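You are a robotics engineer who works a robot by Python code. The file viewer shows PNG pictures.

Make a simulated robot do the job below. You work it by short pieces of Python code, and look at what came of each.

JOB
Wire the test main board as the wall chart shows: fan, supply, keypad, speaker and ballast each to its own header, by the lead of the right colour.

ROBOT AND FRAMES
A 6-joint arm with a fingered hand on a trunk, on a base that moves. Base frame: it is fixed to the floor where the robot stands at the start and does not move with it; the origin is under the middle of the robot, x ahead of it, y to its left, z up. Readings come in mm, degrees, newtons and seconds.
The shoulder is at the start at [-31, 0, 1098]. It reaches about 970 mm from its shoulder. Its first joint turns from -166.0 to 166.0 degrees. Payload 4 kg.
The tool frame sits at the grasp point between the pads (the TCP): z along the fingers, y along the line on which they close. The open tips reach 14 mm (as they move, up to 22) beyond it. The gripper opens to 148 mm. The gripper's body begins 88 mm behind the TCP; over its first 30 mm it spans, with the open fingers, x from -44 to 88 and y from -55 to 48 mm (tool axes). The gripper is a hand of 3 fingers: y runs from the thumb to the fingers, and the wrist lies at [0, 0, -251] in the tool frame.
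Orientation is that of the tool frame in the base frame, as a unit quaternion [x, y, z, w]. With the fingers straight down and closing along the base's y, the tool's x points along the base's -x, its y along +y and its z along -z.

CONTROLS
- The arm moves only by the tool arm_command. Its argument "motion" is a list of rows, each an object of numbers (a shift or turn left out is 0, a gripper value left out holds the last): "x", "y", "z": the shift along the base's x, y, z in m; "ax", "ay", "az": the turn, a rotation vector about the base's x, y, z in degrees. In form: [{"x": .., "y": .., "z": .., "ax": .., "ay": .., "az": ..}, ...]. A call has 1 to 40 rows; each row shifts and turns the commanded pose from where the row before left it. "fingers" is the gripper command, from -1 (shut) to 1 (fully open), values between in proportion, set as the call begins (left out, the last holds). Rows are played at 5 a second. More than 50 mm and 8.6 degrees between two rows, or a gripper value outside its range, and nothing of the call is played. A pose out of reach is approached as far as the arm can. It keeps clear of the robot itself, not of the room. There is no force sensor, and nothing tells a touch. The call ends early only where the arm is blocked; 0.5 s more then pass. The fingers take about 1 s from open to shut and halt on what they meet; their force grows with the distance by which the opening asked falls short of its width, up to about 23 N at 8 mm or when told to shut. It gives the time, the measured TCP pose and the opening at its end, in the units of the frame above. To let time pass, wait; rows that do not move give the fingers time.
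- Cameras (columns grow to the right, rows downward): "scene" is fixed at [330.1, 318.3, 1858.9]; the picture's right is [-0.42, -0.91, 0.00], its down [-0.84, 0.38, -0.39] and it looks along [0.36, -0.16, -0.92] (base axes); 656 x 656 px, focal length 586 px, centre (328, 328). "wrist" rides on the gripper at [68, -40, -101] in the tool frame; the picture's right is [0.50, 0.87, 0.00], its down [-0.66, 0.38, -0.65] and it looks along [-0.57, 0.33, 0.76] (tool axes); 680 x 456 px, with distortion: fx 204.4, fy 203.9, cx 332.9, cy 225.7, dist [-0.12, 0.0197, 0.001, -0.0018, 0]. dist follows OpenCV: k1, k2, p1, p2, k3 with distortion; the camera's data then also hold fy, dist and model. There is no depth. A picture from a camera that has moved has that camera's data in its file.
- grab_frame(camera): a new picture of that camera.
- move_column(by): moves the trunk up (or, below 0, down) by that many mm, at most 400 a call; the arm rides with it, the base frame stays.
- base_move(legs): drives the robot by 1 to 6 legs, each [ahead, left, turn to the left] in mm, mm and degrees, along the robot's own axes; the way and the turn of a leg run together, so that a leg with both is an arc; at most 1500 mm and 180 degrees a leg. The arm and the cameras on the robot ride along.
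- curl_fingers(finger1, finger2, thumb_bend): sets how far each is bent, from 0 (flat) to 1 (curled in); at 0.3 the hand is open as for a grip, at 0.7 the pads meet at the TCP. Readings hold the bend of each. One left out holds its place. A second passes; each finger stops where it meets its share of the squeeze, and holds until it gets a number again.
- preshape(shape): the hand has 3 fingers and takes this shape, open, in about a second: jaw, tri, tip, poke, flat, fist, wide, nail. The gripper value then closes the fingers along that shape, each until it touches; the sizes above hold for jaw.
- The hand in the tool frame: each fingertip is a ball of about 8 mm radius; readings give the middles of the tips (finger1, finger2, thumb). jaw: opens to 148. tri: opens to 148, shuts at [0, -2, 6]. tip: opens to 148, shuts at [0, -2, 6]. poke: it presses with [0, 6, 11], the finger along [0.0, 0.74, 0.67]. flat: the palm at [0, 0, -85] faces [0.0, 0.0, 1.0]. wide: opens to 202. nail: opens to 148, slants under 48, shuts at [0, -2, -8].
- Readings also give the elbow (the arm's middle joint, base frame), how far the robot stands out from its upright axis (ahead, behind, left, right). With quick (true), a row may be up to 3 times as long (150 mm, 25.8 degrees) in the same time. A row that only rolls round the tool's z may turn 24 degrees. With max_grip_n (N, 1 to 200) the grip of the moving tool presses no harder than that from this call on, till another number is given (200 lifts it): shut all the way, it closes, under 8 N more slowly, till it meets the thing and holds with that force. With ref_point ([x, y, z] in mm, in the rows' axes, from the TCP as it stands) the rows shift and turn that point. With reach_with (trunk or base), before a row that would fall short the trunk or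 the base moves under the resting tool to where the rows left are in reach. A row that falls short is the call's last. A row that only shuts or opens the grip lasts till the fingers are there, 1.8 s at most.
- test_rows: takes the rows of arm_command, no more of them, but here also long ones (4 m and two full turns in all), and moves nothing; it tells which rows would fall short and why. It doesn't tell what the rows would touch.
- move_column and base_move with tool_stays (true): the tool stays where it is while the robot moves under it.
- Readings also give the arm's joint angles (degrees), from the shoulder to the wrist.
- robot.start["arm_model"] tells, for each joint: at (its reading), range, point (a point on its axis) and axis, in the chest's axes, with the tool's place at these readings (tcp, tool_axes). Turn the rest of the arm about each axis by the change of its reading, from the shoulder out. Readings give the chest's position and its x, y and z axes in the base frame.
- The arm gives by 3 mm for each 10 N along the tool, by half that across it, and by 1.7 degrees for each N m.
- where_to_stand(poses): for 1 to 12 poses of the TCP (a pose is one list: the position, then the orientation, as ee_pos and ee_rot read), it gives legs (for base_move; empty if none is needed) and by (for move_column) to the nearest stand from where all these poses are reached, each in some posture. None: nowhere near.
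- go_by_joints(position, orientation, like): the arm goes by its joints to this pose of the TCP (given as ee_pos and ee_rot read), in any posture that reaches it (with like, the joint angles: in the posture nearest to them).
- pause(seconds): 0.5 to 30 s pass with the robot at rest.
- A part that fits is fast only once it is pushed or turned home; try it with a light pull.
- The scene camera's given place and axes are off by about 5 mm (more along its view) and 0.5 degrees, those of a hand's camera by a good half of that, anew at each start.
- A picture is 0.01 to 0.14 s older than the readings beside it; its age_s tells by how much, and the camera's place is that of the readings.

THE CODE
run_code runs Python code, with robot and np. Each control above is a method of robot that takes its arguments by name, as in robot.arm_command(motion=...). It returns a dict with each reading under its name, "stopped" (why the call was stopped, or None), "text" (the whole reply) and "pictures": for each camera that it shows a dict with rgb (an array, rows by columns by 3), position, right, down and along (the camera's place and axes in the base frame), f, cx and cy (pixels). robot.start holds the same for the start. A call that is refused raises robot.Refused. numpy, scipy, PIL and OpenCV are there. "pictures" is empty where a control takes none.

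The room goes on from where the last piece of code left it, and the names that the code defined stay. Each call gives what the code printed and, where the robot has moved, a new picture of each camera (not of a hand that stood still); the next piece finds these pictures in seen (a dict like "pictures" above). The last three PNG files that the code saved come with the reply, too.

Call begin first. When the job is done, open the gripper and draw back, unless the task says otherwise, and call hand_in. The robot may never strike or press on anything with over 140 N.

Request:
begin()

```text
The code runs in /workdir/runs/start0.
t: 0.0
ee_pos: [305.6, 161.9, 1169.0]
ee_rot: [0.001, 1.0, 0.0, 0.001]
gripper_width: 147.8
shape: jaw
bend: [0.3, 0.3, 0.3]
fingertips: [[71.4, 40.7, 6.1], [-71.4, 41.2, 6.2], [0.1, -82.1, 6.5]]
joint angles: [-29.8, -9.2, 0.0, 106.5, -4.6, 75.0, -59.3]
elbow: [6.5, -13.0, 1472.3]
trunk travel left (down, up): [-250.0, 67.0]
robot x, y, heading: [-2.2, 3.6, 0.0]
stands out: [388.0, 293.0, 346.0, 260.0]
chest position: [-60.5, 0.0, 1103.4]
chest axes: [[0.988, 0.0, -0.1542], [0.0, 1.0, 0.0], [0.1542, 0.0, 0.988]]
at 0 s; pictures: scene, wrist
```

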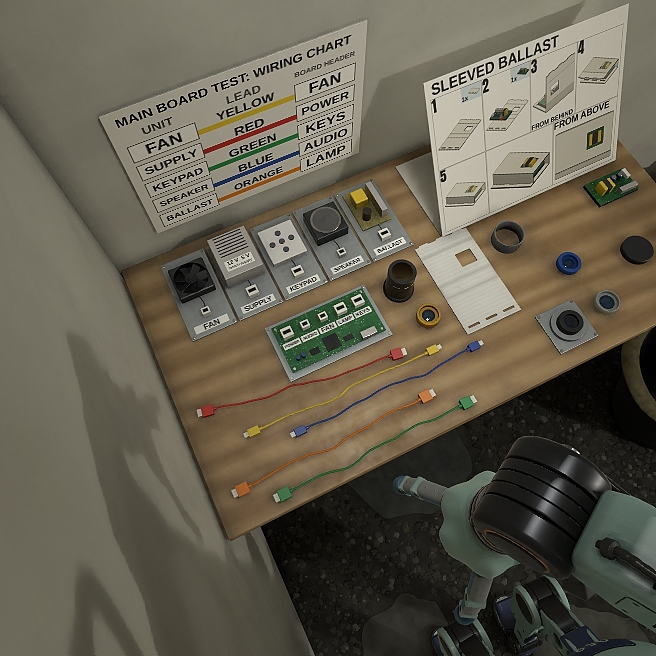

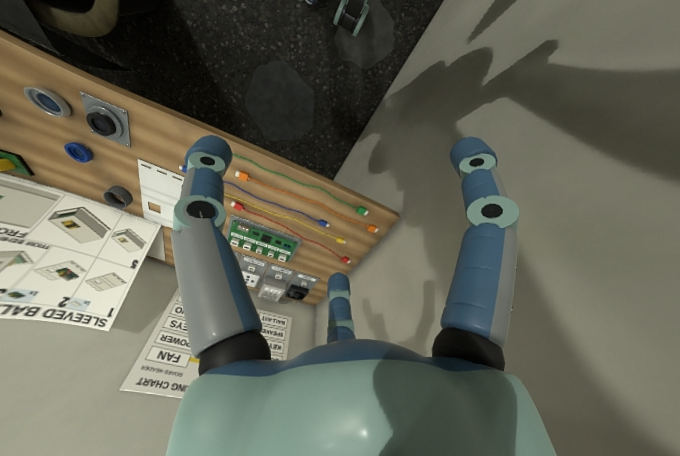

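```python
import cv2, numpy as np
from PIL import Image
st=robot.start
for k,v in st.items():
    if k!='pictures': print(k, v)
for c,p in st['pictures'].items():
    print(c,{k:v for k,v in p.items() if k!='rgb'})
im=st['pictures']['scene']['rgb']
def crop(im,x0,y0,x1,y1,s,name):
    Image.fromarray(im[y0:y1,x0:x1]).resize((int((x1-x0)*s),int((y1-y0)*s)),Image.LANCZOS).save(name)
crop(im,150,160,430,400,4,'a.png')
crop(im,180,320,500,520,4,'b.png')
crop(im,90,10,390,240,4,'c.png')
```

```text
stopped None
text t: 0.0
ee_pos: [305.6, 161.9, 1169.0]
ee_rot: [0.001, 1.0, 0.0, 0.001]
gripper_width: 147.8
shape: jaw
bend: [0.3, 0.3, 0.3]
fingertips: [[71.4, 40.7, 6.1], [-71.4, 41.2, 6.2], [0.1, -82.1, 6.5]]
joint angles: [-29.8, -9.2, 0.0, 106.5, -4.6, 75.0, -59.3]
elbow: [6.5, -13.0, 1472.3]
trunk travel left (down, up): [-250.0, 67.0]
robot x, y, heading: [-2.2, 3.6, 0.0]
stands out: [388.0, 293.0, 346.0, 260.0]
chest position: [-60.5, 0.0, 1103.4]
chest axes: [[0.988, 0.0, -0.1542], [0.0, 1.0, 0.0], [0.1542, 0.0, 0.988]]
t 0.0
ee_pos [305.6, 161.9, 1169.0]
ee_rot [0.001, 1.0, 0.0, 0.001]
gripper_width 147.8
shape jaw
bend [0.3, 0.3, 0.3]
fingertips [[71.4, 40.7, 6.1], [-71.4, 41.2, 6.2], [0.1, -82.1, 6.5]]
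joint angles [-29.8, -9.2, 0.0, 106.5, -4.6, 75.0, -59.3]
elbow [6.5, -13.0, 1472.3]
trunk travel left (down, up) [-250.0, 67.0]
robot x, y, heading [-2.2, 3.6, 0.0]
stands out [388.0, 293.0, 346.0, 260.0]
chest position [-60.5, 0.0, 1103.4]
chest axes [[0.988, 0.0, -0.1542], [0.0, 1.0, 0.0], [0.1542, 0.0, 0.988]]
arm_model {'at': [-29.78, -9.16, 0.0, 106.52, -4.55, 74.96, -59.32], 'range': [[-164.0, 164.0], [-84.0, 118.0], [0.0, 0.0], [2.0, 147.0], [-164.0, 164.0], [-115.0, 115.0], [-172.0, 172.0]], 'point': [[30.0, 0.0, -167.5], [30.0, 0.0, 0.0], [14.5, -8.9, 110.9], [10.9, -10.9, 375.7], [110.3, 46.0, 399.2], [312.6, 161.7, 369.1], [323.4, 161.7, 299.9]], 'axis': [[0.0, 0.0, -1.0], [-0.4966, 0.868, 0.0], [0.0, 0.0, 0.0], [-0.4966, 0.868, 0.0], [0.8608, 0.4925, -0.1283], [-0.5039, 0.8602, -0.0787], [0.1542, -0.0001, -0.988]], 'slides': [False, False, False, False, False, False, False], 'tcp': [351.3, 161.7, 121.4], 'tool_axes': [[-0.988, 0.0002, -0.1542], [0.0002, 1.0, 0.0], [0.1542, -0.0001, -0.988]]}
scene {'position': array([ 330.1,  318.3, 1858.9]), 'right': array([-0.4162, -0.9093,  0.    ]), 'down': array([-0.8367,  0.3829, -0.3915]), 'along': array([ 0.356 , -0.1629, -0.9202]), 'f': 586.2, 'cx': 328.0, 'cy': 328.0, 'age_s': 0.072}
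wrist {'position': array([ 236.9,  123.2, 1271. ]), 'right': array([-4.995e-01,  8.663e-01,  6.000e-04]), 'down': array([0.655 , 0.3772, 0.6547]), 'along': array([ 0.5669,  0.3275, -0.7558]), 'f': 204.4, 'cx': 332.9, 'cy': 225.7, 'fy': 203.9, 'dist': array([-0.12  ,  0.0197,  0.001 , -0.0018,  0.    ]), 'model': 'radial', 'age_s': 0.035}
at 0 s; pictures: a.png, b.png, c.png
```

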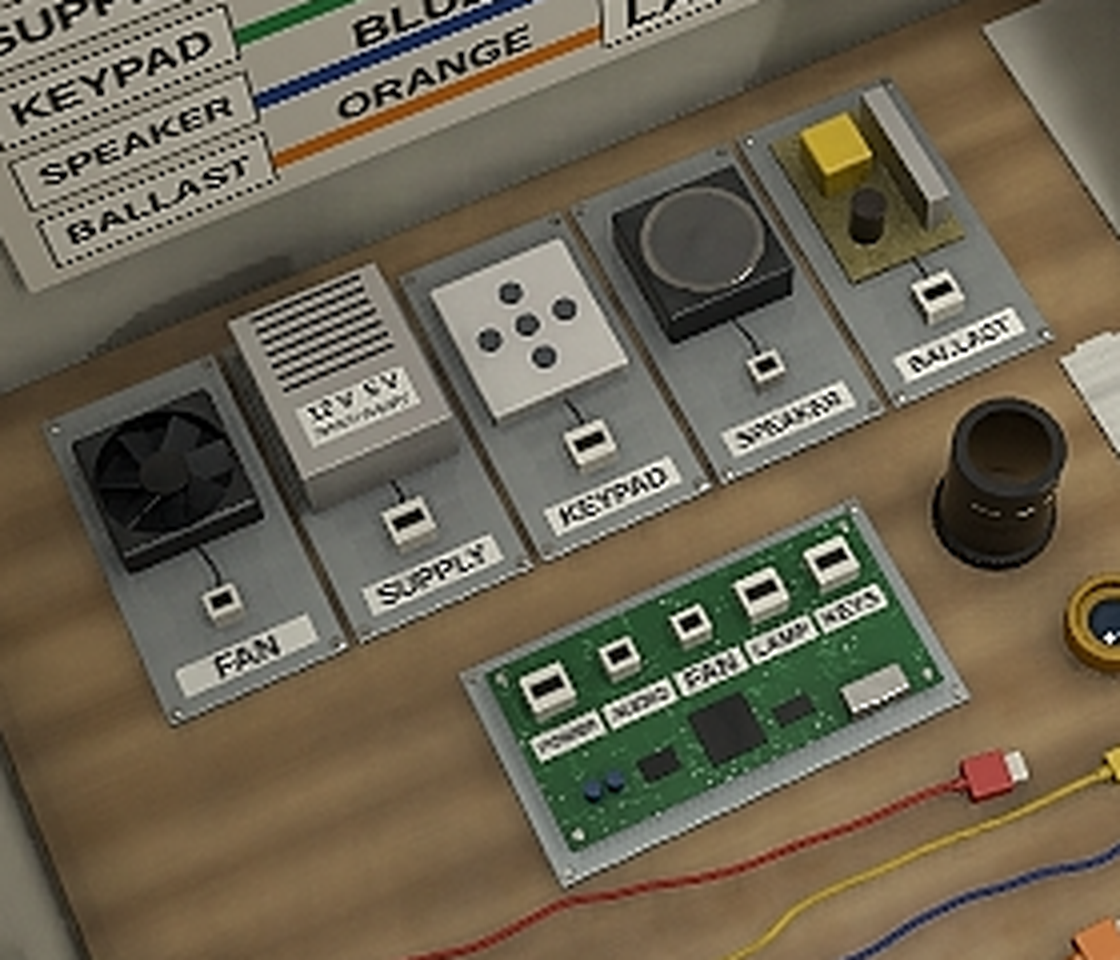

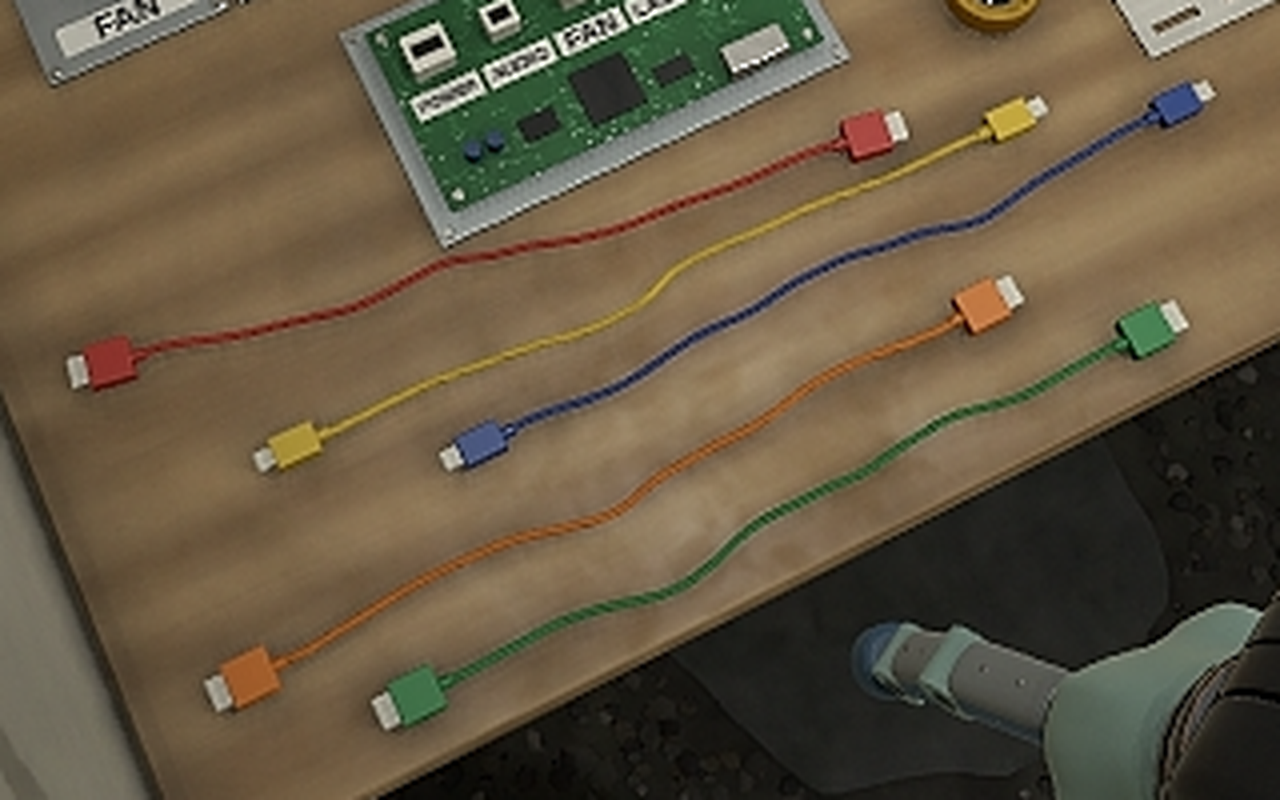

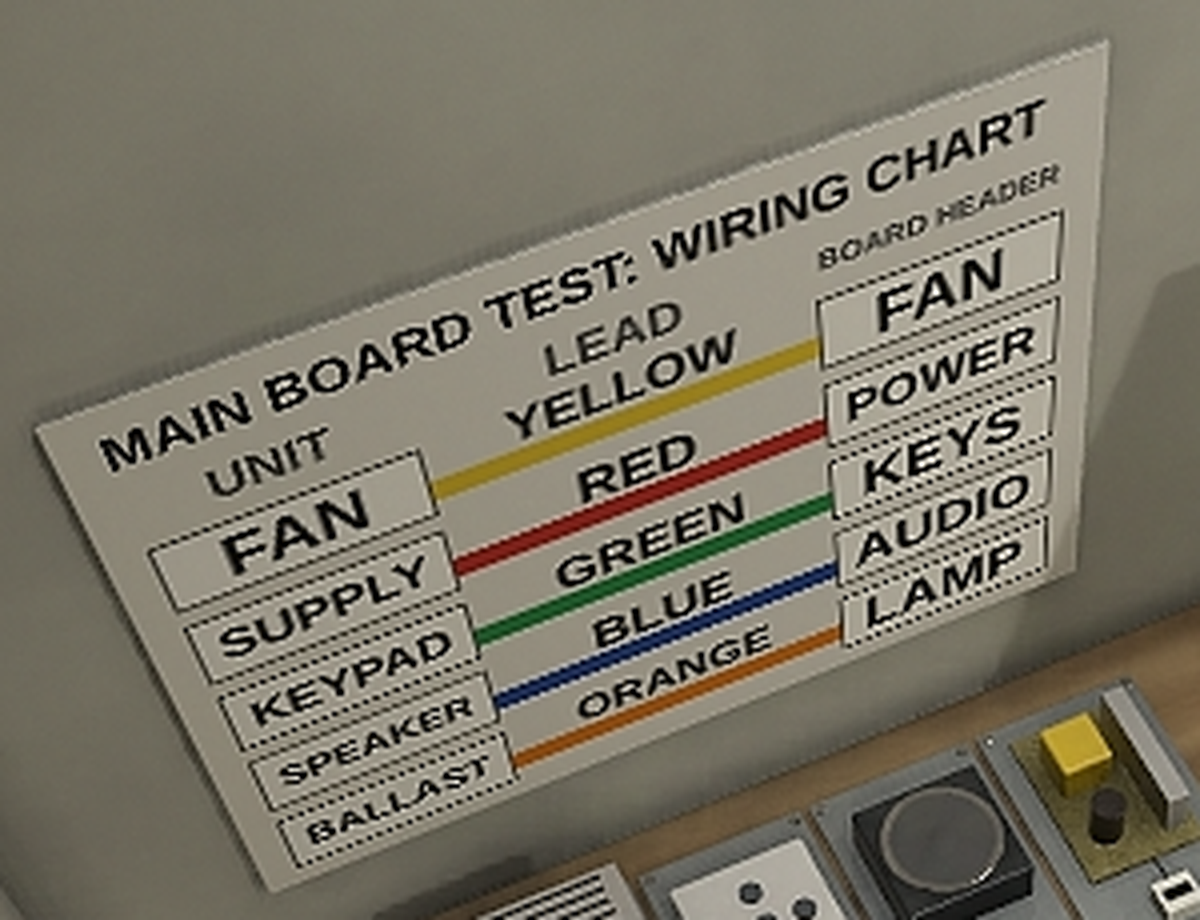

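```python
import time
from scipy.spatial.transform import Rotation as Rot
def ray(p,uv):
    uv=np.array(uv,float).reshape(-1,2)
    if 'dist' in p:
        K=np.array([[p['f'],0,p['cx']],[0,p['fy'],p['cy']],[0,0,1]])
        n=cv2.undistortPointsIter(uv.reshape(-1,1,2),K,np.array(p['dist'],float),None,None,(cv2.TERM_CRITERIA_COUNT|cv2.TERM_CRITERIA_EPS,100,1e-9)).reshape(-1,2)
    else:
        n=(uv-[p['cx'],p['cy']])/p['f']
    d=n[:,:1]*np.array(p['right'])+n[:,1:]*np.array(p['down'])+np.array(p['along'])
    return d/np.linalg.norm(d,axis=1,keepdims=True)
def proj(p,X):
    X=np.array(X,float).reshape(-1,3)-np.array(p['position'])
    c=np.stack([X@np.array(p['right']),X@np.array(p['down']),X@np.array(p['along'])],1)
    n=c[:,:2]/c[:,2:]
    if 'dist' in p:
        k1,k2,p1,p2,k3=p['dist']; x,y=n.T; r2=x*x+y*y
        k=1+k1*r2+k2*r2**2+k3*r2**3
        xd=x*k+2*p1*x*y+p2*(r2+2*x*x); yd=y*k+p1*(r2+2*y*y)+2*p2*x*y
        return np.stack([p['f']*xd+p['cx'],p['fy']*yd+p['cy']],1)
    return n*p['f']+[p['cx'],p['cy']]
def onz(p,uv,z):
    d=ray(p,uv); o=np.array(p['position'])
    return o+d*((z-o[2])/d[:,2:])
def tri(obs):
    A=np.zeros((3,3));b=np.zeros(3)
    for p,uv in obs:
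        d=ray(p,uv)[0];M=np.eye(3)-np.outer(d,d);A+=M;b+=M@np.array(p['position'])
    X=np.linalg.solve(A,b)
    return X,[np.round(proj(p,X)[0]-uv,1) for p,uv in obs]
S0=st['pictures']['scene'];W0=st['pictures']['wrist']
for n,a,b in [('corner',(230,539),(400,213)),('green L',(283,494),(361,211)),('orange L',(241,489),(372,229)),('red L',(207,411),(346,260)),('yellow L',(253,431),(341,241)),('blue ring',(568,262),(78,152)),('orange R',(426,396),(243,176))]:
    print(n,tri([(S0,a),(W0,b)]))
crop(W0['rgb'],200,130,420,330,5,'a.png')
```

```text
corner (array([442.4708751 , 445.27671141, 832.42962882]), [array([-0.7,  5.8]), array([-3. ,  1.5])])
green L (array([472.82025677, 336.30288223, 857.8174611 ]), [array([-0.8,  3. ]), array([-1.8,  0.7])])
orange L (array([508.38829658, 396.97392121, 858.52012322]), [array([-1. ,  3.5]), array([-2. ,  0.7])])
red L (array([656.54180159, 404.81260103, 857.70947595]), [array([-1.9,  4. ]), array([-2.3,  0.6])])
yellow L (array([589.26770346, 344.79799326, 860.78378562]), [array([-1.9,  4.2]), array([-2.6,  0.7])])
blue ring (array([ 655.78830348, -346.21711791,  844.87720502]), [array([-2.6,  0.2]), array([-2.9, -1.3])])
orange R (array([525.62541876,  43.57424599, 852.23261348]), [array([-3.1,  2.6]), array([-3.3, -0.3])])
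at 0 s; pictures: a.png
```

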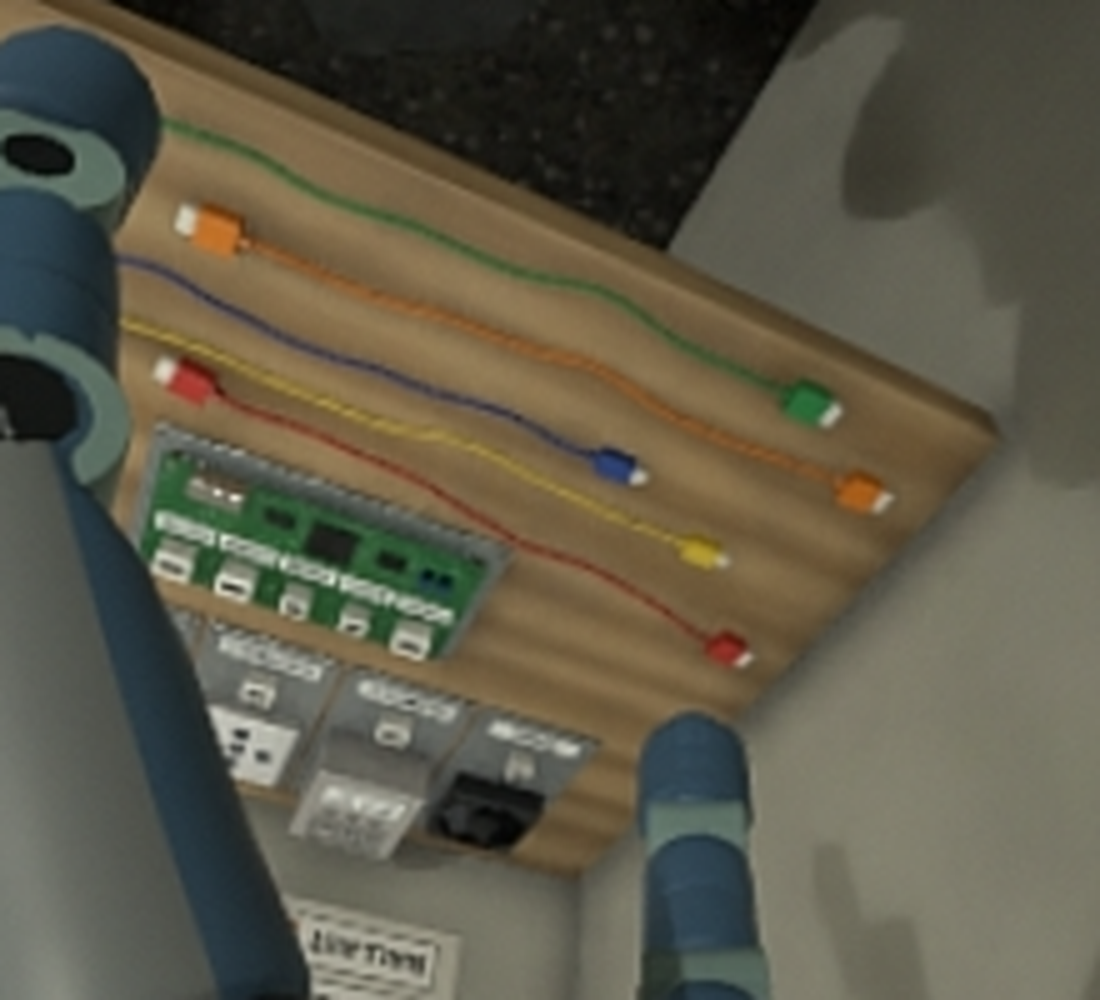

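```python
def ortho(p,z,x0,x1,y0,y1,s,name=None,grid=50):
    # image up = +x, image left = +y
    xs=np.arange(x1,x0,-1/s); ys=np.arange(y1,y0,-1/s)
    Y,X=np.meshgrid(ys,xs)
    P=np.stack([X.ravel(),Y.ravel(),np.full(X.size,z)],1)
    uv=proj(p,P).astype(np.float32)
    behind=((P-np.array(p['position']))@np.array(p['along']))<=1
    uv[behind]=-10
    out=cv2.remap(p['rgb'],uv[:,0].reshape(X.shape),uv[:,1].reshape(X.shape),cv2.INTER_CUBIC)
    if grid:
        for x in range(int(np.ceil(x0/grid))*grid,int(x1)+1,grid):
            r=int(round((x1-x)*s)); cv2.line(out,(0,r),(14,r),(255,255,0),1); cv2.putText(out,str(x),(16,r+4),0,0.4,(255,255,0),1)
            for y in range(int(np.ceil(y0/grid))*grid,int(y1)+1,grid):
                c=int(round((y1-y)*s)); cv2.drawMarker(out,(c,r),(0,255,255),cv2.MARKER_CROSS,5,1)
        for y in range(int(np.ceil(y0/grid))*grid,int(y1)+1,grid):
            c=int(round((y1-y)*s)); cv2.line(out,(c,0),(c,12),(255,255,0),1); cv2.putText(out,str(y),(c-12,24),0,0.4,(255,255,0),1)
    if name: Image.fromarray(out).save(name)
    return out
ortho(S0,850,400,1050,-350,520,1.5,'a.png');
```

```text
at 0 s; pictures: a.png
```

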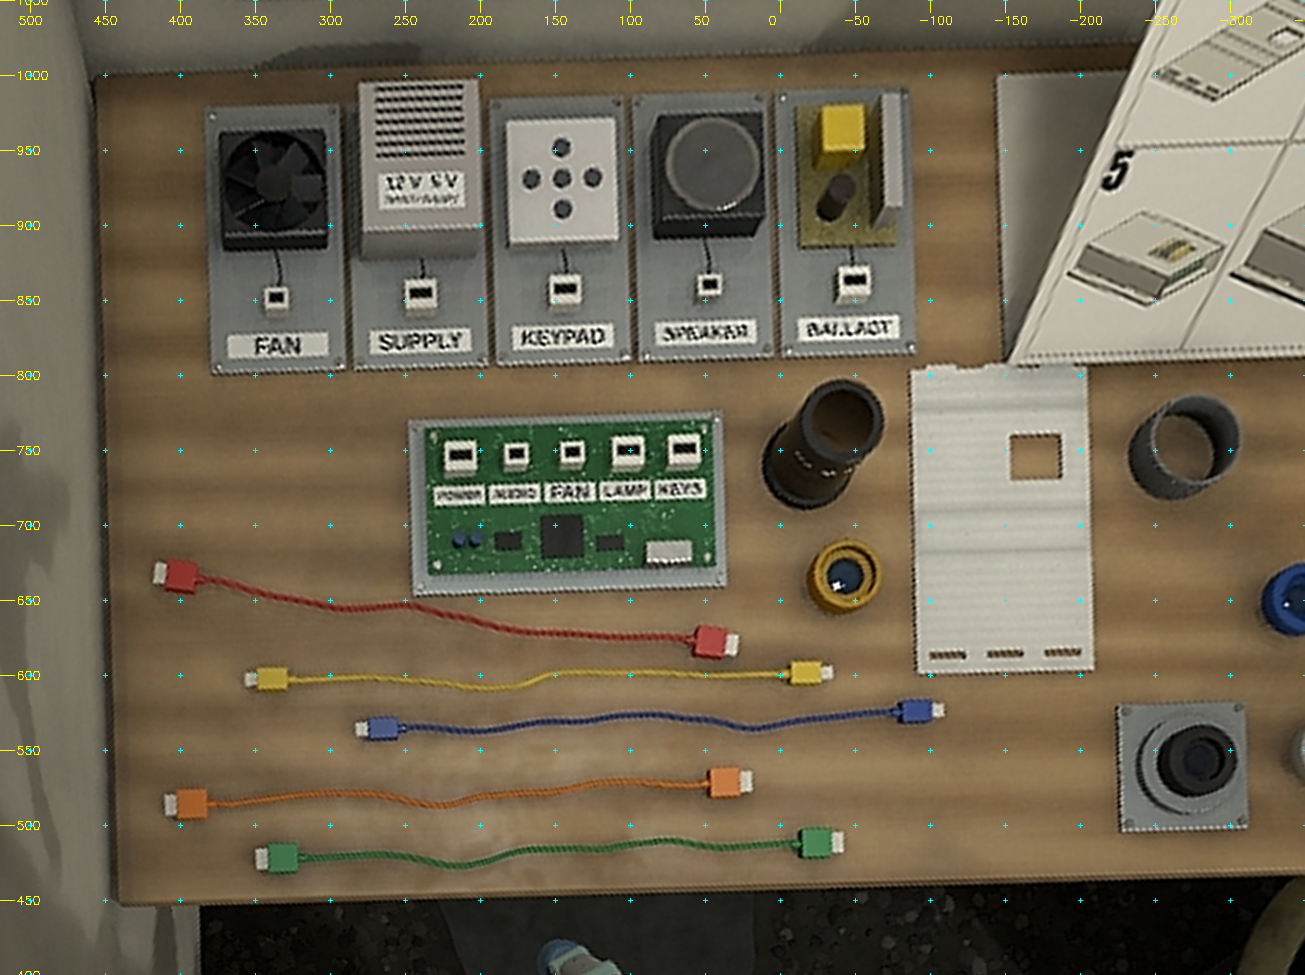

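```python
def show(r,keys=('t','ee_pos','ee_rot','gripper_width','bend','fingertips','stopped')):
    print({k:r.get(k) for k in keys})
for sh in ['jaw','tri','tip','nail']:
    r=robot.preshape(shape=sh); print(sh)
    for f in [0,-0.4,-0.6,-0.75,-0.9,-1]:
        r=robot.arm_command(motion=[{'x':0}]*4,fingers=f)
        print(f,r['gripper_width'],r['bend'],r['fingertips'])
        if f==-0.75: Image.fromarray(r['pictures']['wrist']['rgb']).save(f'{sh}.png') if 'wrist' in r['pictures'] else None
print(r['text'])
```

```text
jaw
0 72.7 [0.51, 0.51, 0.5] [[38.0, 22.2, 5.5], [-38.2, 21.7, 5.6], [0.5, -44.2, 6.2]]
-0.4 42.8 [0.58, 0.58, 0.58] [[25.7, 14.8, 6.1], [-25.7, 15.1, 6.5], [0.0, -30.1, 6.4]]
-0.6 28.7 [0.62, 0.62, 0.62] [[19.7, 10.9, 6.0], [-19.6, 10.9, 6.0], [-0.5, -23.1, 6.9]]
-0.75 17.4 [0.65, 0.65, 0.65] [[15.0, 7.6, 5.6], [-15.5, 8.4, 5.5], [0.1, -16.5, 6.2]]
-0.9 7.0 [0.68, 0.68, 0.68] [[9.7, 6.7, 5.9], [-10.2, 6.4, 6.3], [-0.2, -11.6, 5.5]]
-1 0.1 [0.71, 0.71, 0.7] [[4.5, 3.2, 5.8], [-4.7, 2.9, 6.1], [0.3, -4.5, 5.7]]
tri
0 73.5 [0.5, 0.5, 0.5] [[39.4, 22.0, 6.2], [-38.8, 21.8, 6.7], [0.1, -45.2, 6.1]]
-0.4 43.7 [0.58, 0.58, 0.58] [[25.3, 15.3, 5.5], [-26.4, 15.1, 5.5], [0.0, -30.0, 5.7]]
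-0.6 30.7 [0.62, 0.62, 0.62] [[18.9, 10.7, 5.8], [-19.4, 10.8, 6.5], [-0.6, -23.1, 5.9]]
-0.75 18.2 [0.65, 0.65, 0.65] [[13.5, 8.7, 6.2], [-13.6, 9.7, 5.9], [-0.3, -16.8, 6.8]]
-0.9 8.2 [0.68, 0.68, 0.68] [[9.5, 6.4, 6.3], [-10.5, 5.4, 5.8], [-0.1, -11.6, 5.5]]
-1 0.1 [0.71, 0.71, 0.7] [[5.2, 2.9, 5.6], [-4.6, 2.8, 5.9], [0.8, -5.9, 5.2]]
tip
0 73.5 [0.5, 0.5, 0.5] [[38.2, 22.2, 6.4], [-38.0, 22.0, 5.2], [0.3, -45.4, 5.9]]
-0.4 44.6 [0.58, 0.58, 0.58] [[25.5, 14.7, 5.8], [-26.4, 15.2, 5.8], [0.1, -30.1, 6.2]]
-0.6 30.6 [0.62, 0.62, 0.61] [[20.1, 10.8, 6.5], [-20.2, 11.1, 5.9], [-0.5, -23.2, 5.7]]
-0.75 17.2 [0.65, 0.65, 0.65] [[13.6, 9.1, 5.3], [-13.4, 8.7, 6.1], [0.0, -16.5, 5.8]]
-0.9 7.5 [0.68, 0.68, 0.68] [[11.1, 6.7, 6.1], [-9.9, 6.3, 5.7], [0.3, -11.4, 6.1]]
-1 0.0 [0.71, 0.71, 0.7] [[5.7, 3.0, 6.0], [-5.4, 2.7, 5.5], [0.1, -4.4, 5.3]]
nail
0 73.7 [0.5, 0.5, 0.5] [[39.4, 22.0, 6.0], [-38.7, 21.4, 5.3], [-0.1, -45.0, 5.9]]
-0.4 47.1 [0.62, 0.62, 0.51] [[25.6, 15.4, -8.9], [-25.8, 15.5, -7.5], [-0.8, -29.9, -7.9]]
-0.6 28.7 [0.67, 0.68, 0.55] [[20.0, 10.9, -8.3], [-19.1, 11.6, -8.3], [-0.3, -23.4, -7.5]]
-0.75 17.4 [0.71, 0.71, 0.58] [[14.7, 7.7, -8.0], [-14.3, 7.3, -8.1], [-0.4, -17.2, -8.4]]
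-0.9 6.2 [0.73, 0.74, 0.62] [[9.7, 5.8, -8.7], [-9.0, 4.4, -9.3], [-0.3, -11.6, -7.8]]
-1 0.3 [0.75, 0.75, 0.65] [[6.2, 4.3, -8.4], [-4.8, 3.7, -7.9], [0.0, -5.2, -8.1]]
t: 41.8
ee_pos: [305.7, 161.9, 1169.0]
ee_rot: [0.001, 1.0, 0.0, 0.001]
gripper_width: 0.3
shape: nail
bend: [0.75, 0.75, 0.65]
fingertips: [[6.2, 4.3, -8.4], [-4.8, 3.7, -7.9], [0.0, -5.2, -8.1]]
joint angles: [-29.8, -9.2, 0.0, 106.5, -4.6, 75.0, -59.3]
elbow: [6.5, -13.0, 1472.3]
joints allow a turn about the tool's z of: [230.0, -110.0]
trunk travel left (down, up): [-250.0, 67.0]
robot x, y, heading: [-2.2, 3.6, 0.0]
stands out: [363.0, 293.0, 346.0, 260.0]
chest position: [-60.5, 0.0, 1103.4]
chest axes: [[0.988, 0.0, -0.1542], [0.0, 1.0, 0.0], [0.1542, 0.0, 0.988]]
at 42 s; pictures: scene, wrist
```

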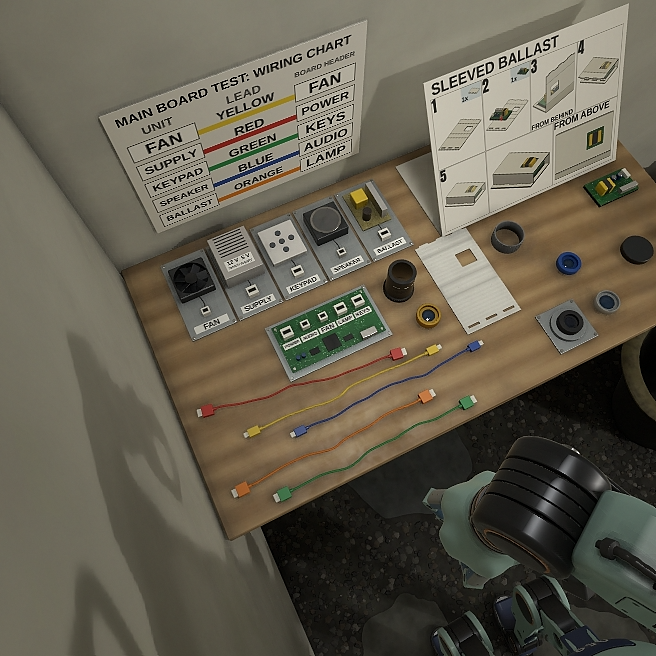

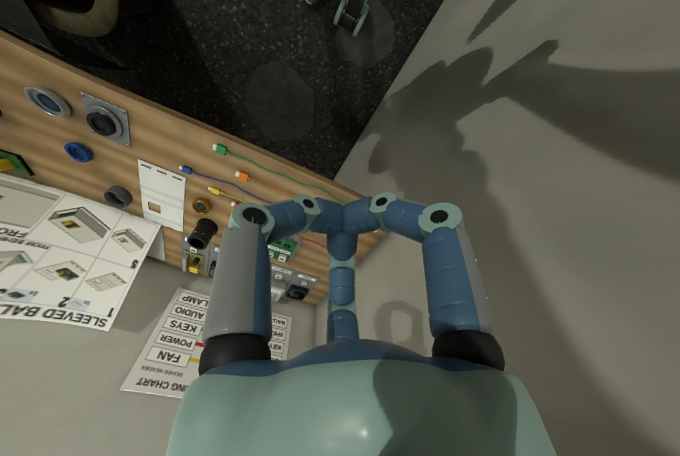

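```python
r=robot.preshape(shape='jaw')
for b in [0,0.1,0.2,0.3,0.4,0.5,0.6,0.65,0.7,0.75,0.8,0.9,1.0]:
    r=robot.curl_fingers(finger1=0.3,finger2=0.3,thumb_bend=b)
    print(b,r['gripper_width'],r['bend'],r['fingertips'])
for b in [0,0.5,0.6,0.65,0.7,0.75,0.8]:
    r=robot.curl_fingers(finger1=b,finger2=b,thumb_bend=0.3)
    print(b,r['gripper_width'],r['bend'],r['fingertips'])
ims=[]
for sh in ['poke','flat','fist','wide']:
    r=robot.preshape(shape=sh); print(sh,r['bend'],r['fingertips'])
    ims.append(robot.grab_frame(camera='wrist')['pictures']['wrist']['rgb'])
Image.fromarray(np.vstack([np.hstack(ims[:2]),np.hstack(ims[2:])])).save('a.png')
r=robot.preshape(shape='jaw')
r=robot.arm_command(motion=[{'x':0}]*4,fingers=-0.75)
```

```text
0 154.7 [0.3, 0.3, 0.0] [[71.0, 41.6, 6.0], [-71.0, 41.7, 5.9], [-0.2, -112.7, -14.5]]
0.1 147.5 [0.3, 0.3, 0.12] [[71.0, 41.6, 6.0], [-71.0, 41.7, 5.9], [0.2, -105.3, -6.4]]
0.2 137.7 [0.3, 0.3, 0.15] [[71.0, 41.6, 6.0], [-71.0, 41.7, 5.9], [-0.8, -94.2, -0.2]]
0.3 127.3 [0.3, 0.3, 0.3] [[71.0, 41.6, 6.0], [-71.0, 41.7, 5.9], [-0.8, -82.4, 5.4]]
0.4 121.2 [0.3, 0.3, 0.33] [[71.0, 41.6, 6.0], [-71.0, 41.7, 5.9], [0.2, -75.0, 6.2]]
0.5 97.4 [0.3, 0.3, 0.4] [[71.0, 41.6, 6.0], [-71.0, 41.7, 5.9], [-0.1, -45.5, 6.2]]
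0.6 82.3 [0.3, 0.3, 0.6] [[71.0, 41.6, 6.0], [-71.0, 41.7, 5.9], [0.0, -25.9, 6.6]]
0.65 76.9 [0.3, 0.3, 0.65] [[71.0, 41.6, 6.0], [-71.0, 41.7, 5.9], [-0.3, -17.2, 6.5]]
0.7 71.7 [0.3, 0.3, 0.7] [[71.0, 41.6, 6.0], [-71.0, 41.7, 5.9], [-0.3, -7.8, 6.5]]
0.75 67.3 [0.3, 0.3, 0.75] [[71.0, 41.6, 6.0], [-71.0, 41.7, 5.9], [0.3, -0.4, 1.4]]
0.8 64.0 [0.3, 0.3, 0.8] [[71.0, 41.6, 6.0], [-71.0, 41.7, 5.9], [-0.1, 8.0, -5.5]]
0.9 64.0 [0.3, 0.3, 0.95] [[71.0, 41.6, 6.0], [-71.0, 41.7, 5.9], [0.6, 20.8, -21.7]]
1.0 71.7 [0.3, 0.3, 1.0] [[71.0, 41.6, 6.0], [-71.0, 41.7, 5.9], [0.1, 26.3, -42.2]]
0 121.9 [0.0, 0.0, 0.36] [[98.2, 56.3, -13.6], [-97.7, 56.4, -14.2], [0.2, -36.5, 10.6]]
0.5 115.6 [0.37, 0.37, 0.31] [[60.5, 34.5, 10.0], [-58.8, 32.9, 9.4], [0.0, -81.3, 6.4]]
0.6 87.4 [0.6, 0.6, 0.31] [[24.2, 13.1, 6.9], [-23.1, 13.3, 5.6], [0.2, -85.2, 5.0]]
0.65 81.1 [0.65, 0.65, 0.31] [[15.9, 8.4, 6.9], [-15.3, 9.4, 5.7], [0.2, -85.2, 5.0]]
0.7 75.3 [0.7, 0.7, 0.31] [[6.3, 3.6, 6.3], [-6.8, 3.4, 5.9], [0.2, -85.2, 5.0]]
0.75 71.8 [0.72, 0.72, 0.31] [[5.9, 0.5, 2.8], [-6.1, 0.7, 3.2], [0.2, -85.2, 5.0]]
0.8 68.3 [0.74, 0.74, 0.31] [[4.6, -2.8, -0.8], [-6.0, -3.0, -1.5], [0.2, -85.2, 5.0]]
poke [0.77, 0.78, 0.94] [[14.5, 7.7, -28.8], [-15.0, 8.9, -29.9], [0.2, 2.3, 7.0]]
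flat [0.6, 0.6, 0.81] [[14.0, 12.2, 14.5], [-17.0, 8.5, 15.0], [-1.0, 32.5, -8.8]]
fist [0.87, 0.98, 1.0] [[-16.7, -8.6, -18.4], [13.4, -20.0, -42.0], [-0.1, 35.6, -39.4]]
wide [0.25, 0.24, 0.09] [[77.4, 42.3, 3.9], [-79.6, 41.4, 2.1], [0.2, -96.1, -3.9]]
at 73 s; pictures: scene, wrist, a.png
```

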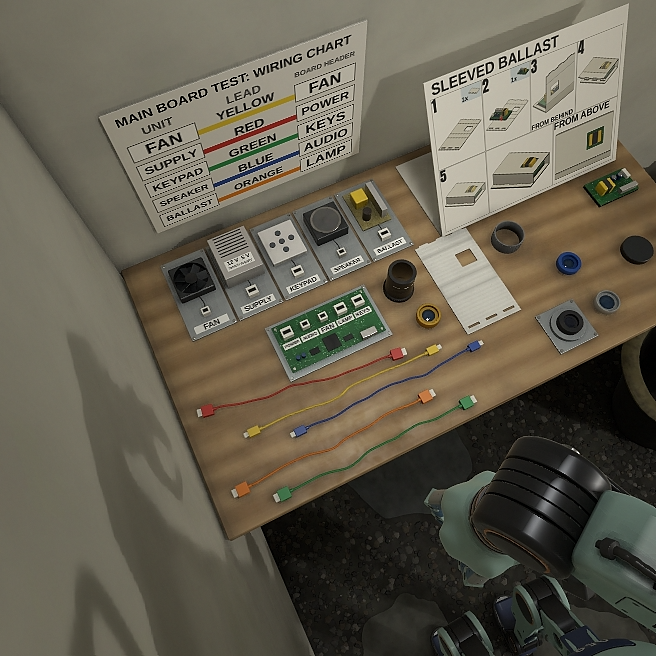

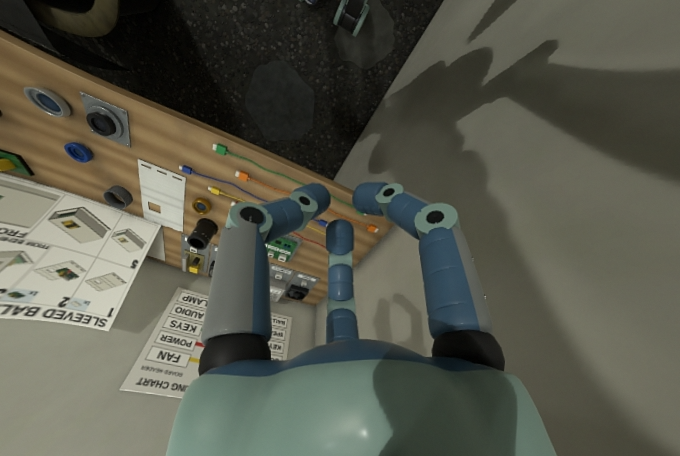

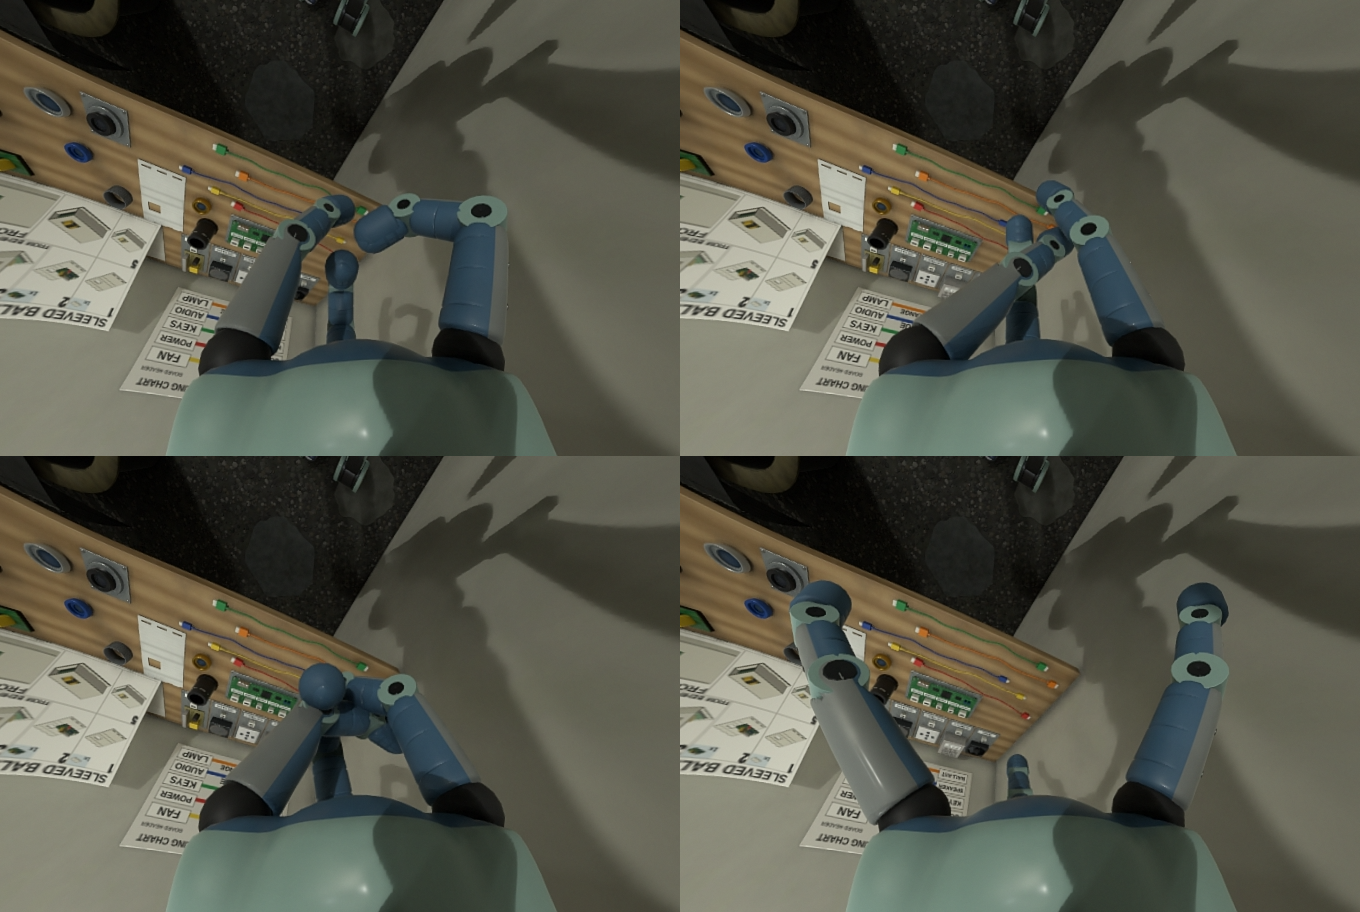

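```python
W=seen['wrist']
def pose(r):
    return np.array(r['ee_pos'],float),Rot.from_quat(r['ee_rot']).as_matrix()
P,R=pose(r)
def totool(p,P,R):
    q=dict(p); q['position']=R.T@(np.array(p['position'])-P)
    for k in ('right','down','along'): q[k]=R.T@np.array(p[k])
    return q
WT=totool(W,P,R)
print({k:v for k,v in WT.items() if k!='rgb'})
print(r['fingertips'],proj(WT,r['fingertips']))
crop(W['rgb'],190,150,490,380,4,'a.png')
def onplane(p,uv,n,d):
    D=ray(p,uv);o=np.array(p['position']);n=np.array(n,float)
    return o+D*((d-o@n)/(D@n))[:,None]
print(onplane(WT,[(304,201),(249,216),(235,345)],[1,0,0],7))
# side view of thumb plane
ys=np.arange(-80,30,0.125);zs=np.arange(-100,30,0.125)
Y,Z=np.meshgrid(ys,zs)
uv=proj(WT,np.stack([np.full(Y.size,0.),Y.ravel(),Z.ravel()],1)).astype(np.float32)
o=cv2.remap(W['rgb'],uv[:,0].reshape(Y.shape),uv[:,1].reshape(Y.shape),cv2.INTER_CUBIC)
for y in range(-80,30,10):
    for z in range(-100,30,10): cv2.drawMarker(o,(int((y+80)*8),int((z+100)*8)),(255,255,0) if y and z else (255,0,0),0,7,1)
Image.fromarray(o).save('b.png')
```

```text
{'position': array([  68.41852576,  -38.73711853, -102.13711853]), 'right': array([ 0.5012292 ,  0.86529927, -0.00170073]), 'down': array([-0.65555238,  0.37851055, -0.65338945]), 'along': array([-0.56473114,  0.32863163,  0.75693163]), 'f': 204.4, 'cx': 332.9, 'cy': 225.7, 'fy': 203.9, 'dist': array([-0.12  ,  0.0197,  0.001 , -0.0018,  0.    ]), 'model': 'radial', 'age_s': 0.034}
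[[14.4, 8.2, 6.0], [-14.9, 7.8, 6.0], [-0.2, -17.6, 5.4]] [[354.16217706 197.93455643]
 [330.52261833 227.93257941]
 [306.79860083 198.09501183]]
[[  7.         -21.08594369  -9.73246595]
 [  7.         -43.01106786 -36.82826759]
 [  7.         -32.6248327  -84.7639565 ]]
at 73 s; pictures: a.png, b.png
```

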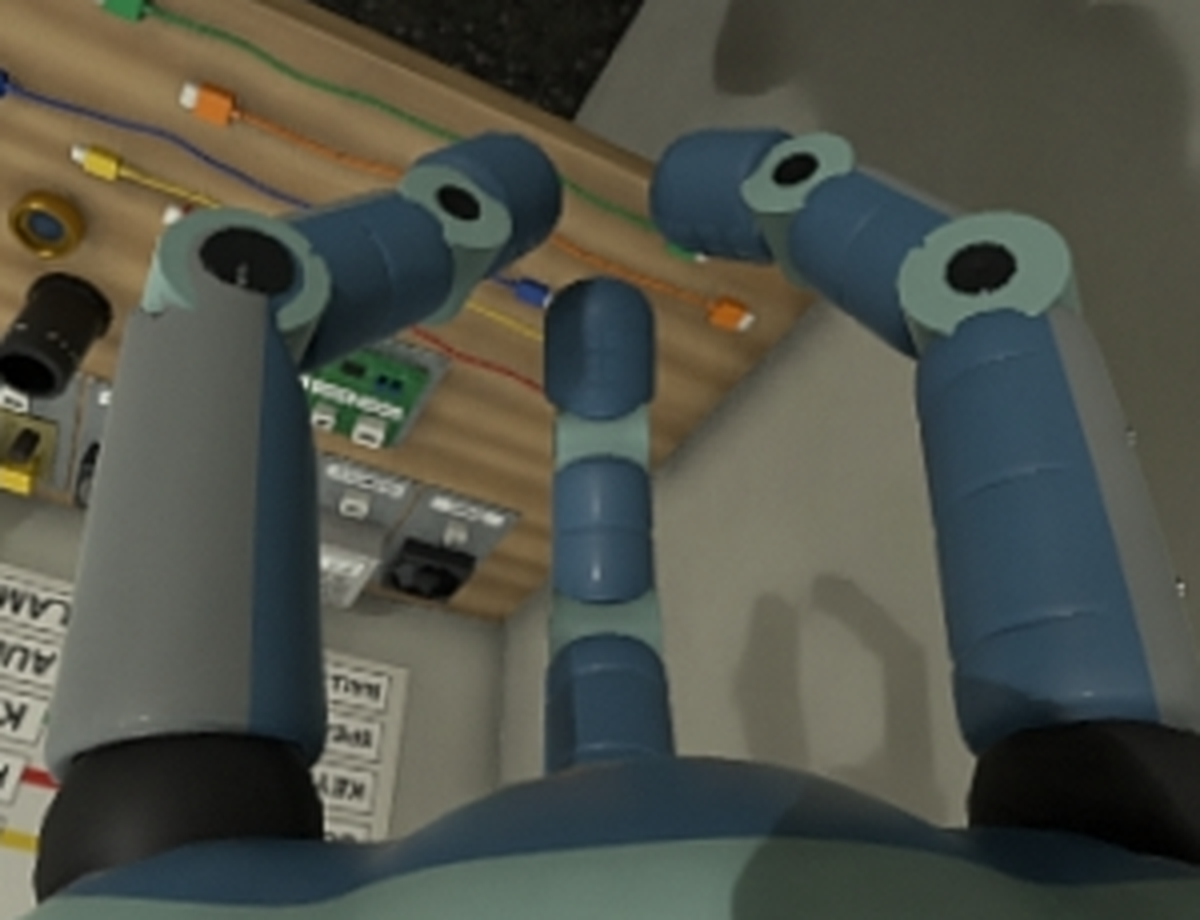

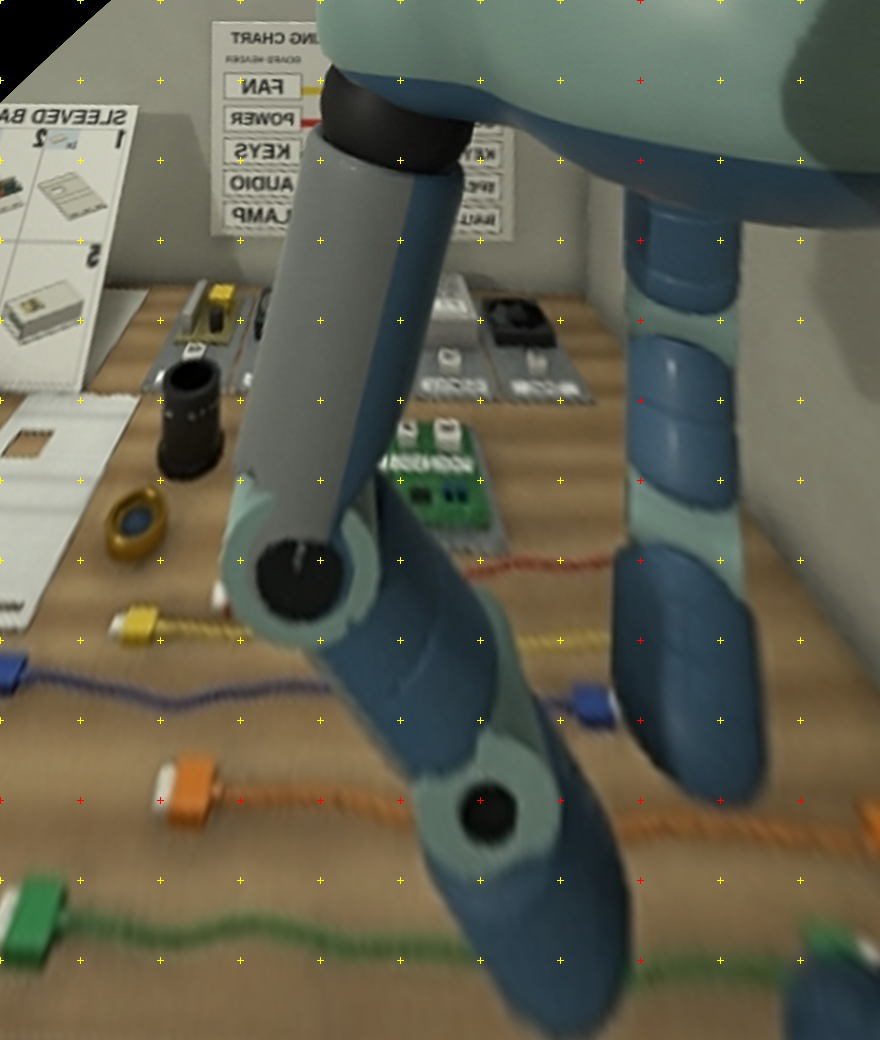

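```python
def Rz(a): return Rot.from_euler('z',a,degrees=True).as_matrix()
def Ry(a): return Rot.from_euler('y',a,degrees=True).as_matrix()
def Rx(a): return Rot.from_euler('x',a,degrees=True).as_matrix()
RD=np.diag([-1.,1,-1])
def q(R): return list(Rot.from_matrix(R).as_quat())
def ps(P,R): return [float(x) for x in list(P)+q(R)]
for name,poses in [('vert',[ps([850,335,890],RD),ps([860,-50,890],RD),ps([480,340,870],RD),ps([570,-90,870],RD)]),
  ('tilt',[ps([850,335,890],Ry(-45)@RD),ps([860,-50,890],Ry(-45)@RD),ps([480,340,870],Rx(45)@RD),ps([570,-90,870],Rx(-45)@RD)])]:
    w=robot.where_to_stand(poses=poses); print(name,w['text'])
crop(S0['rgb'],330,420,656,656,3,'a.png')
```

```text
vert legs: [[375.0, 75.0, 0.0]]
by: -100.0
tilt legs: [[225.0, 75.0, 0.0]]
by: 0.0
at 73 s; pictures: scene, wrist, a.png
```

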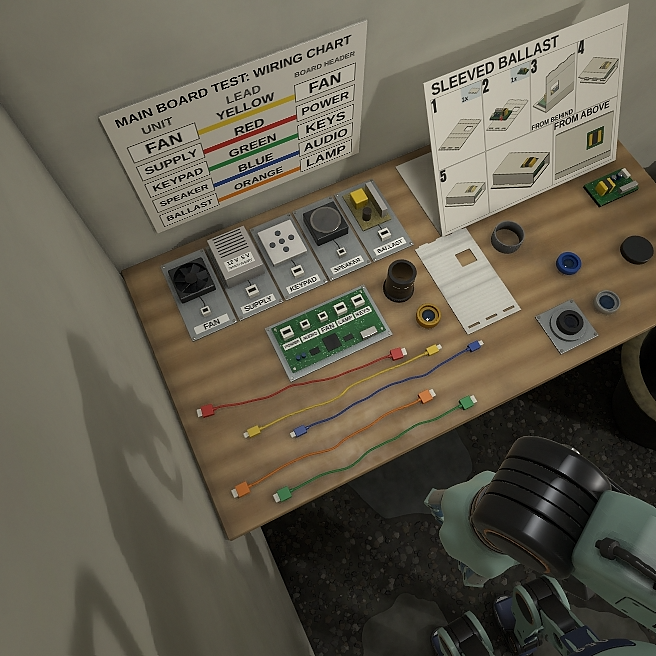

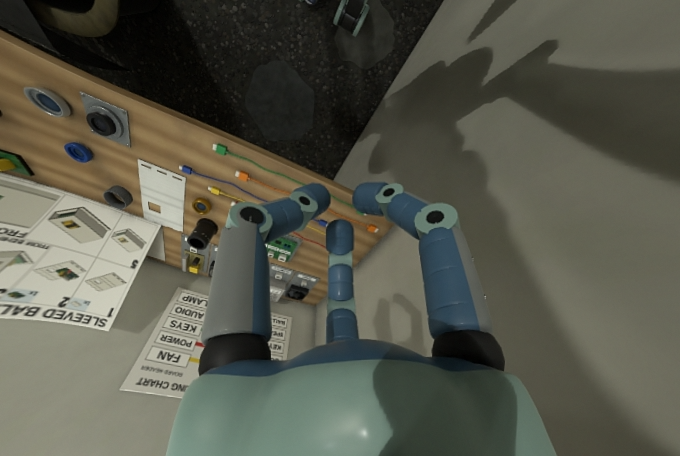

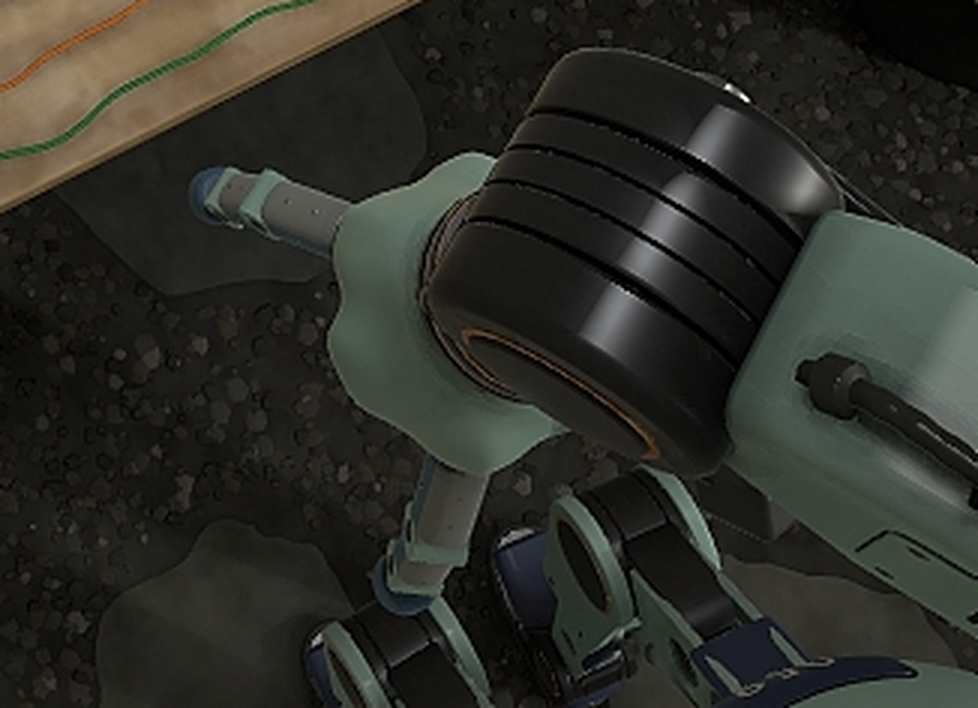

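```python
last=r
LOG=[]
def cur(): return pose(last)
def rows_to(P0,R0,P1,R1,step=30,astep=7):
    dP=np.array(P1,float)-P0; rv=Rot.from_matrix(R1@R0.T).as_rotvec(degrees=True)
    n=int(max(1,np.ceil(np.linalg.norm(dP)/step),np.ceil(np.linalg.norm(rv)/astep)))
    return [dict(x=dP[0]/n/1000,y=dP[1]/n/1000,z=dP[2]/n/1000,ax=rv[0]/n,ay=rv[1]/n,az=rv[2]/n) for _ in range(n)]
def cmd(rows,**kw):
    global last
    for i in range(0,len(rows),40):
        r=robot.arm_command(motion=[{k:float(v) for k,v in w.items()} for w in rows[i:i+40]],**kw); last=r
        if r['stopped']: print('STOPPED',r['stopped']); break
    return r
def move(P1=None,R1=None,step=30,astep=7,**kw):
    P0,R0=cur()
    if P1 is None: P1=P0
    if R1 is None: R1=R0
    r=cmd(rows_to(P0,R0,P1,R1,step,astep),**kw)
    P,R=cur(); e=np.linalg.norm(P-P1); a=np.degrees(Rot.from_matrix(R@R1.T).magnitude())
    if e>2 or a>1: print('off by',np.round(P-P1,1),round(a,1))
    return r
def snap(cam='wrist'):
    global last
    r=robot.grab_frame(camera=cam); p=dict(r['pictures'][cam])
    if 'ee_pos' in r: last=r
    p['P'],p['R']=cur(); p['tips']=last.get('fingertips'); p['j']=last.get('joint angles')
    return p
def save(im,name,s=1):
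    if isinstance(im,dict): im=im['rgb']
    I=Image.fromarray(im)
    if s!=1: I=I.resize((int(I.width*s),int(I.height*s)),Image.LANCZOS)
    I.save(name)
r=move(R1=Rz(-150)@RD)
print(r['text'])
w1=snap(); save(w1,'a.png',2)
print(robot.grab_frame(camera='wrist').keys())
```

```text
t: 77.5
ee_pos: [306.7, 162.3, 1168.4]
ee_rot: [0.966, 0.259, 0.0, 0.001]
gripper_width: 18.2
shape: jaw
bend: [0.65, 0.65, 0.65]
fingertips: [[15.0, 9.0, 5.9], [-14.9, 7.8, 6.0], [-0.2, -17.6, 5.4]]
joint angles: [-29.7, -9.1, 0.0, 106.5, -4.5, 74.9, 90.6]
elbow: [10.2, -11.8, 1472.8]
joints allow a turn about the tool's z of: [80.0, -260.0]
trunk travel left (down, up): [-250.0, 67.0]
robot x, y, heading: [-2.2, 3.6, 0.0]
stands out: [369.0, 293.0, 346.0, 260.0]
chest position: [-60.5, 0.0, 1103.4]
chest axes: [[0.988, 0.0, -0.1542], [0.0, 1.0, 0.0], [0.1542, 0.0, 0.988]]
dict_keys(['stopped', 'text', 'taken', 'pictures'])
at 77 s; pictures: scene, wrist, a.png
```

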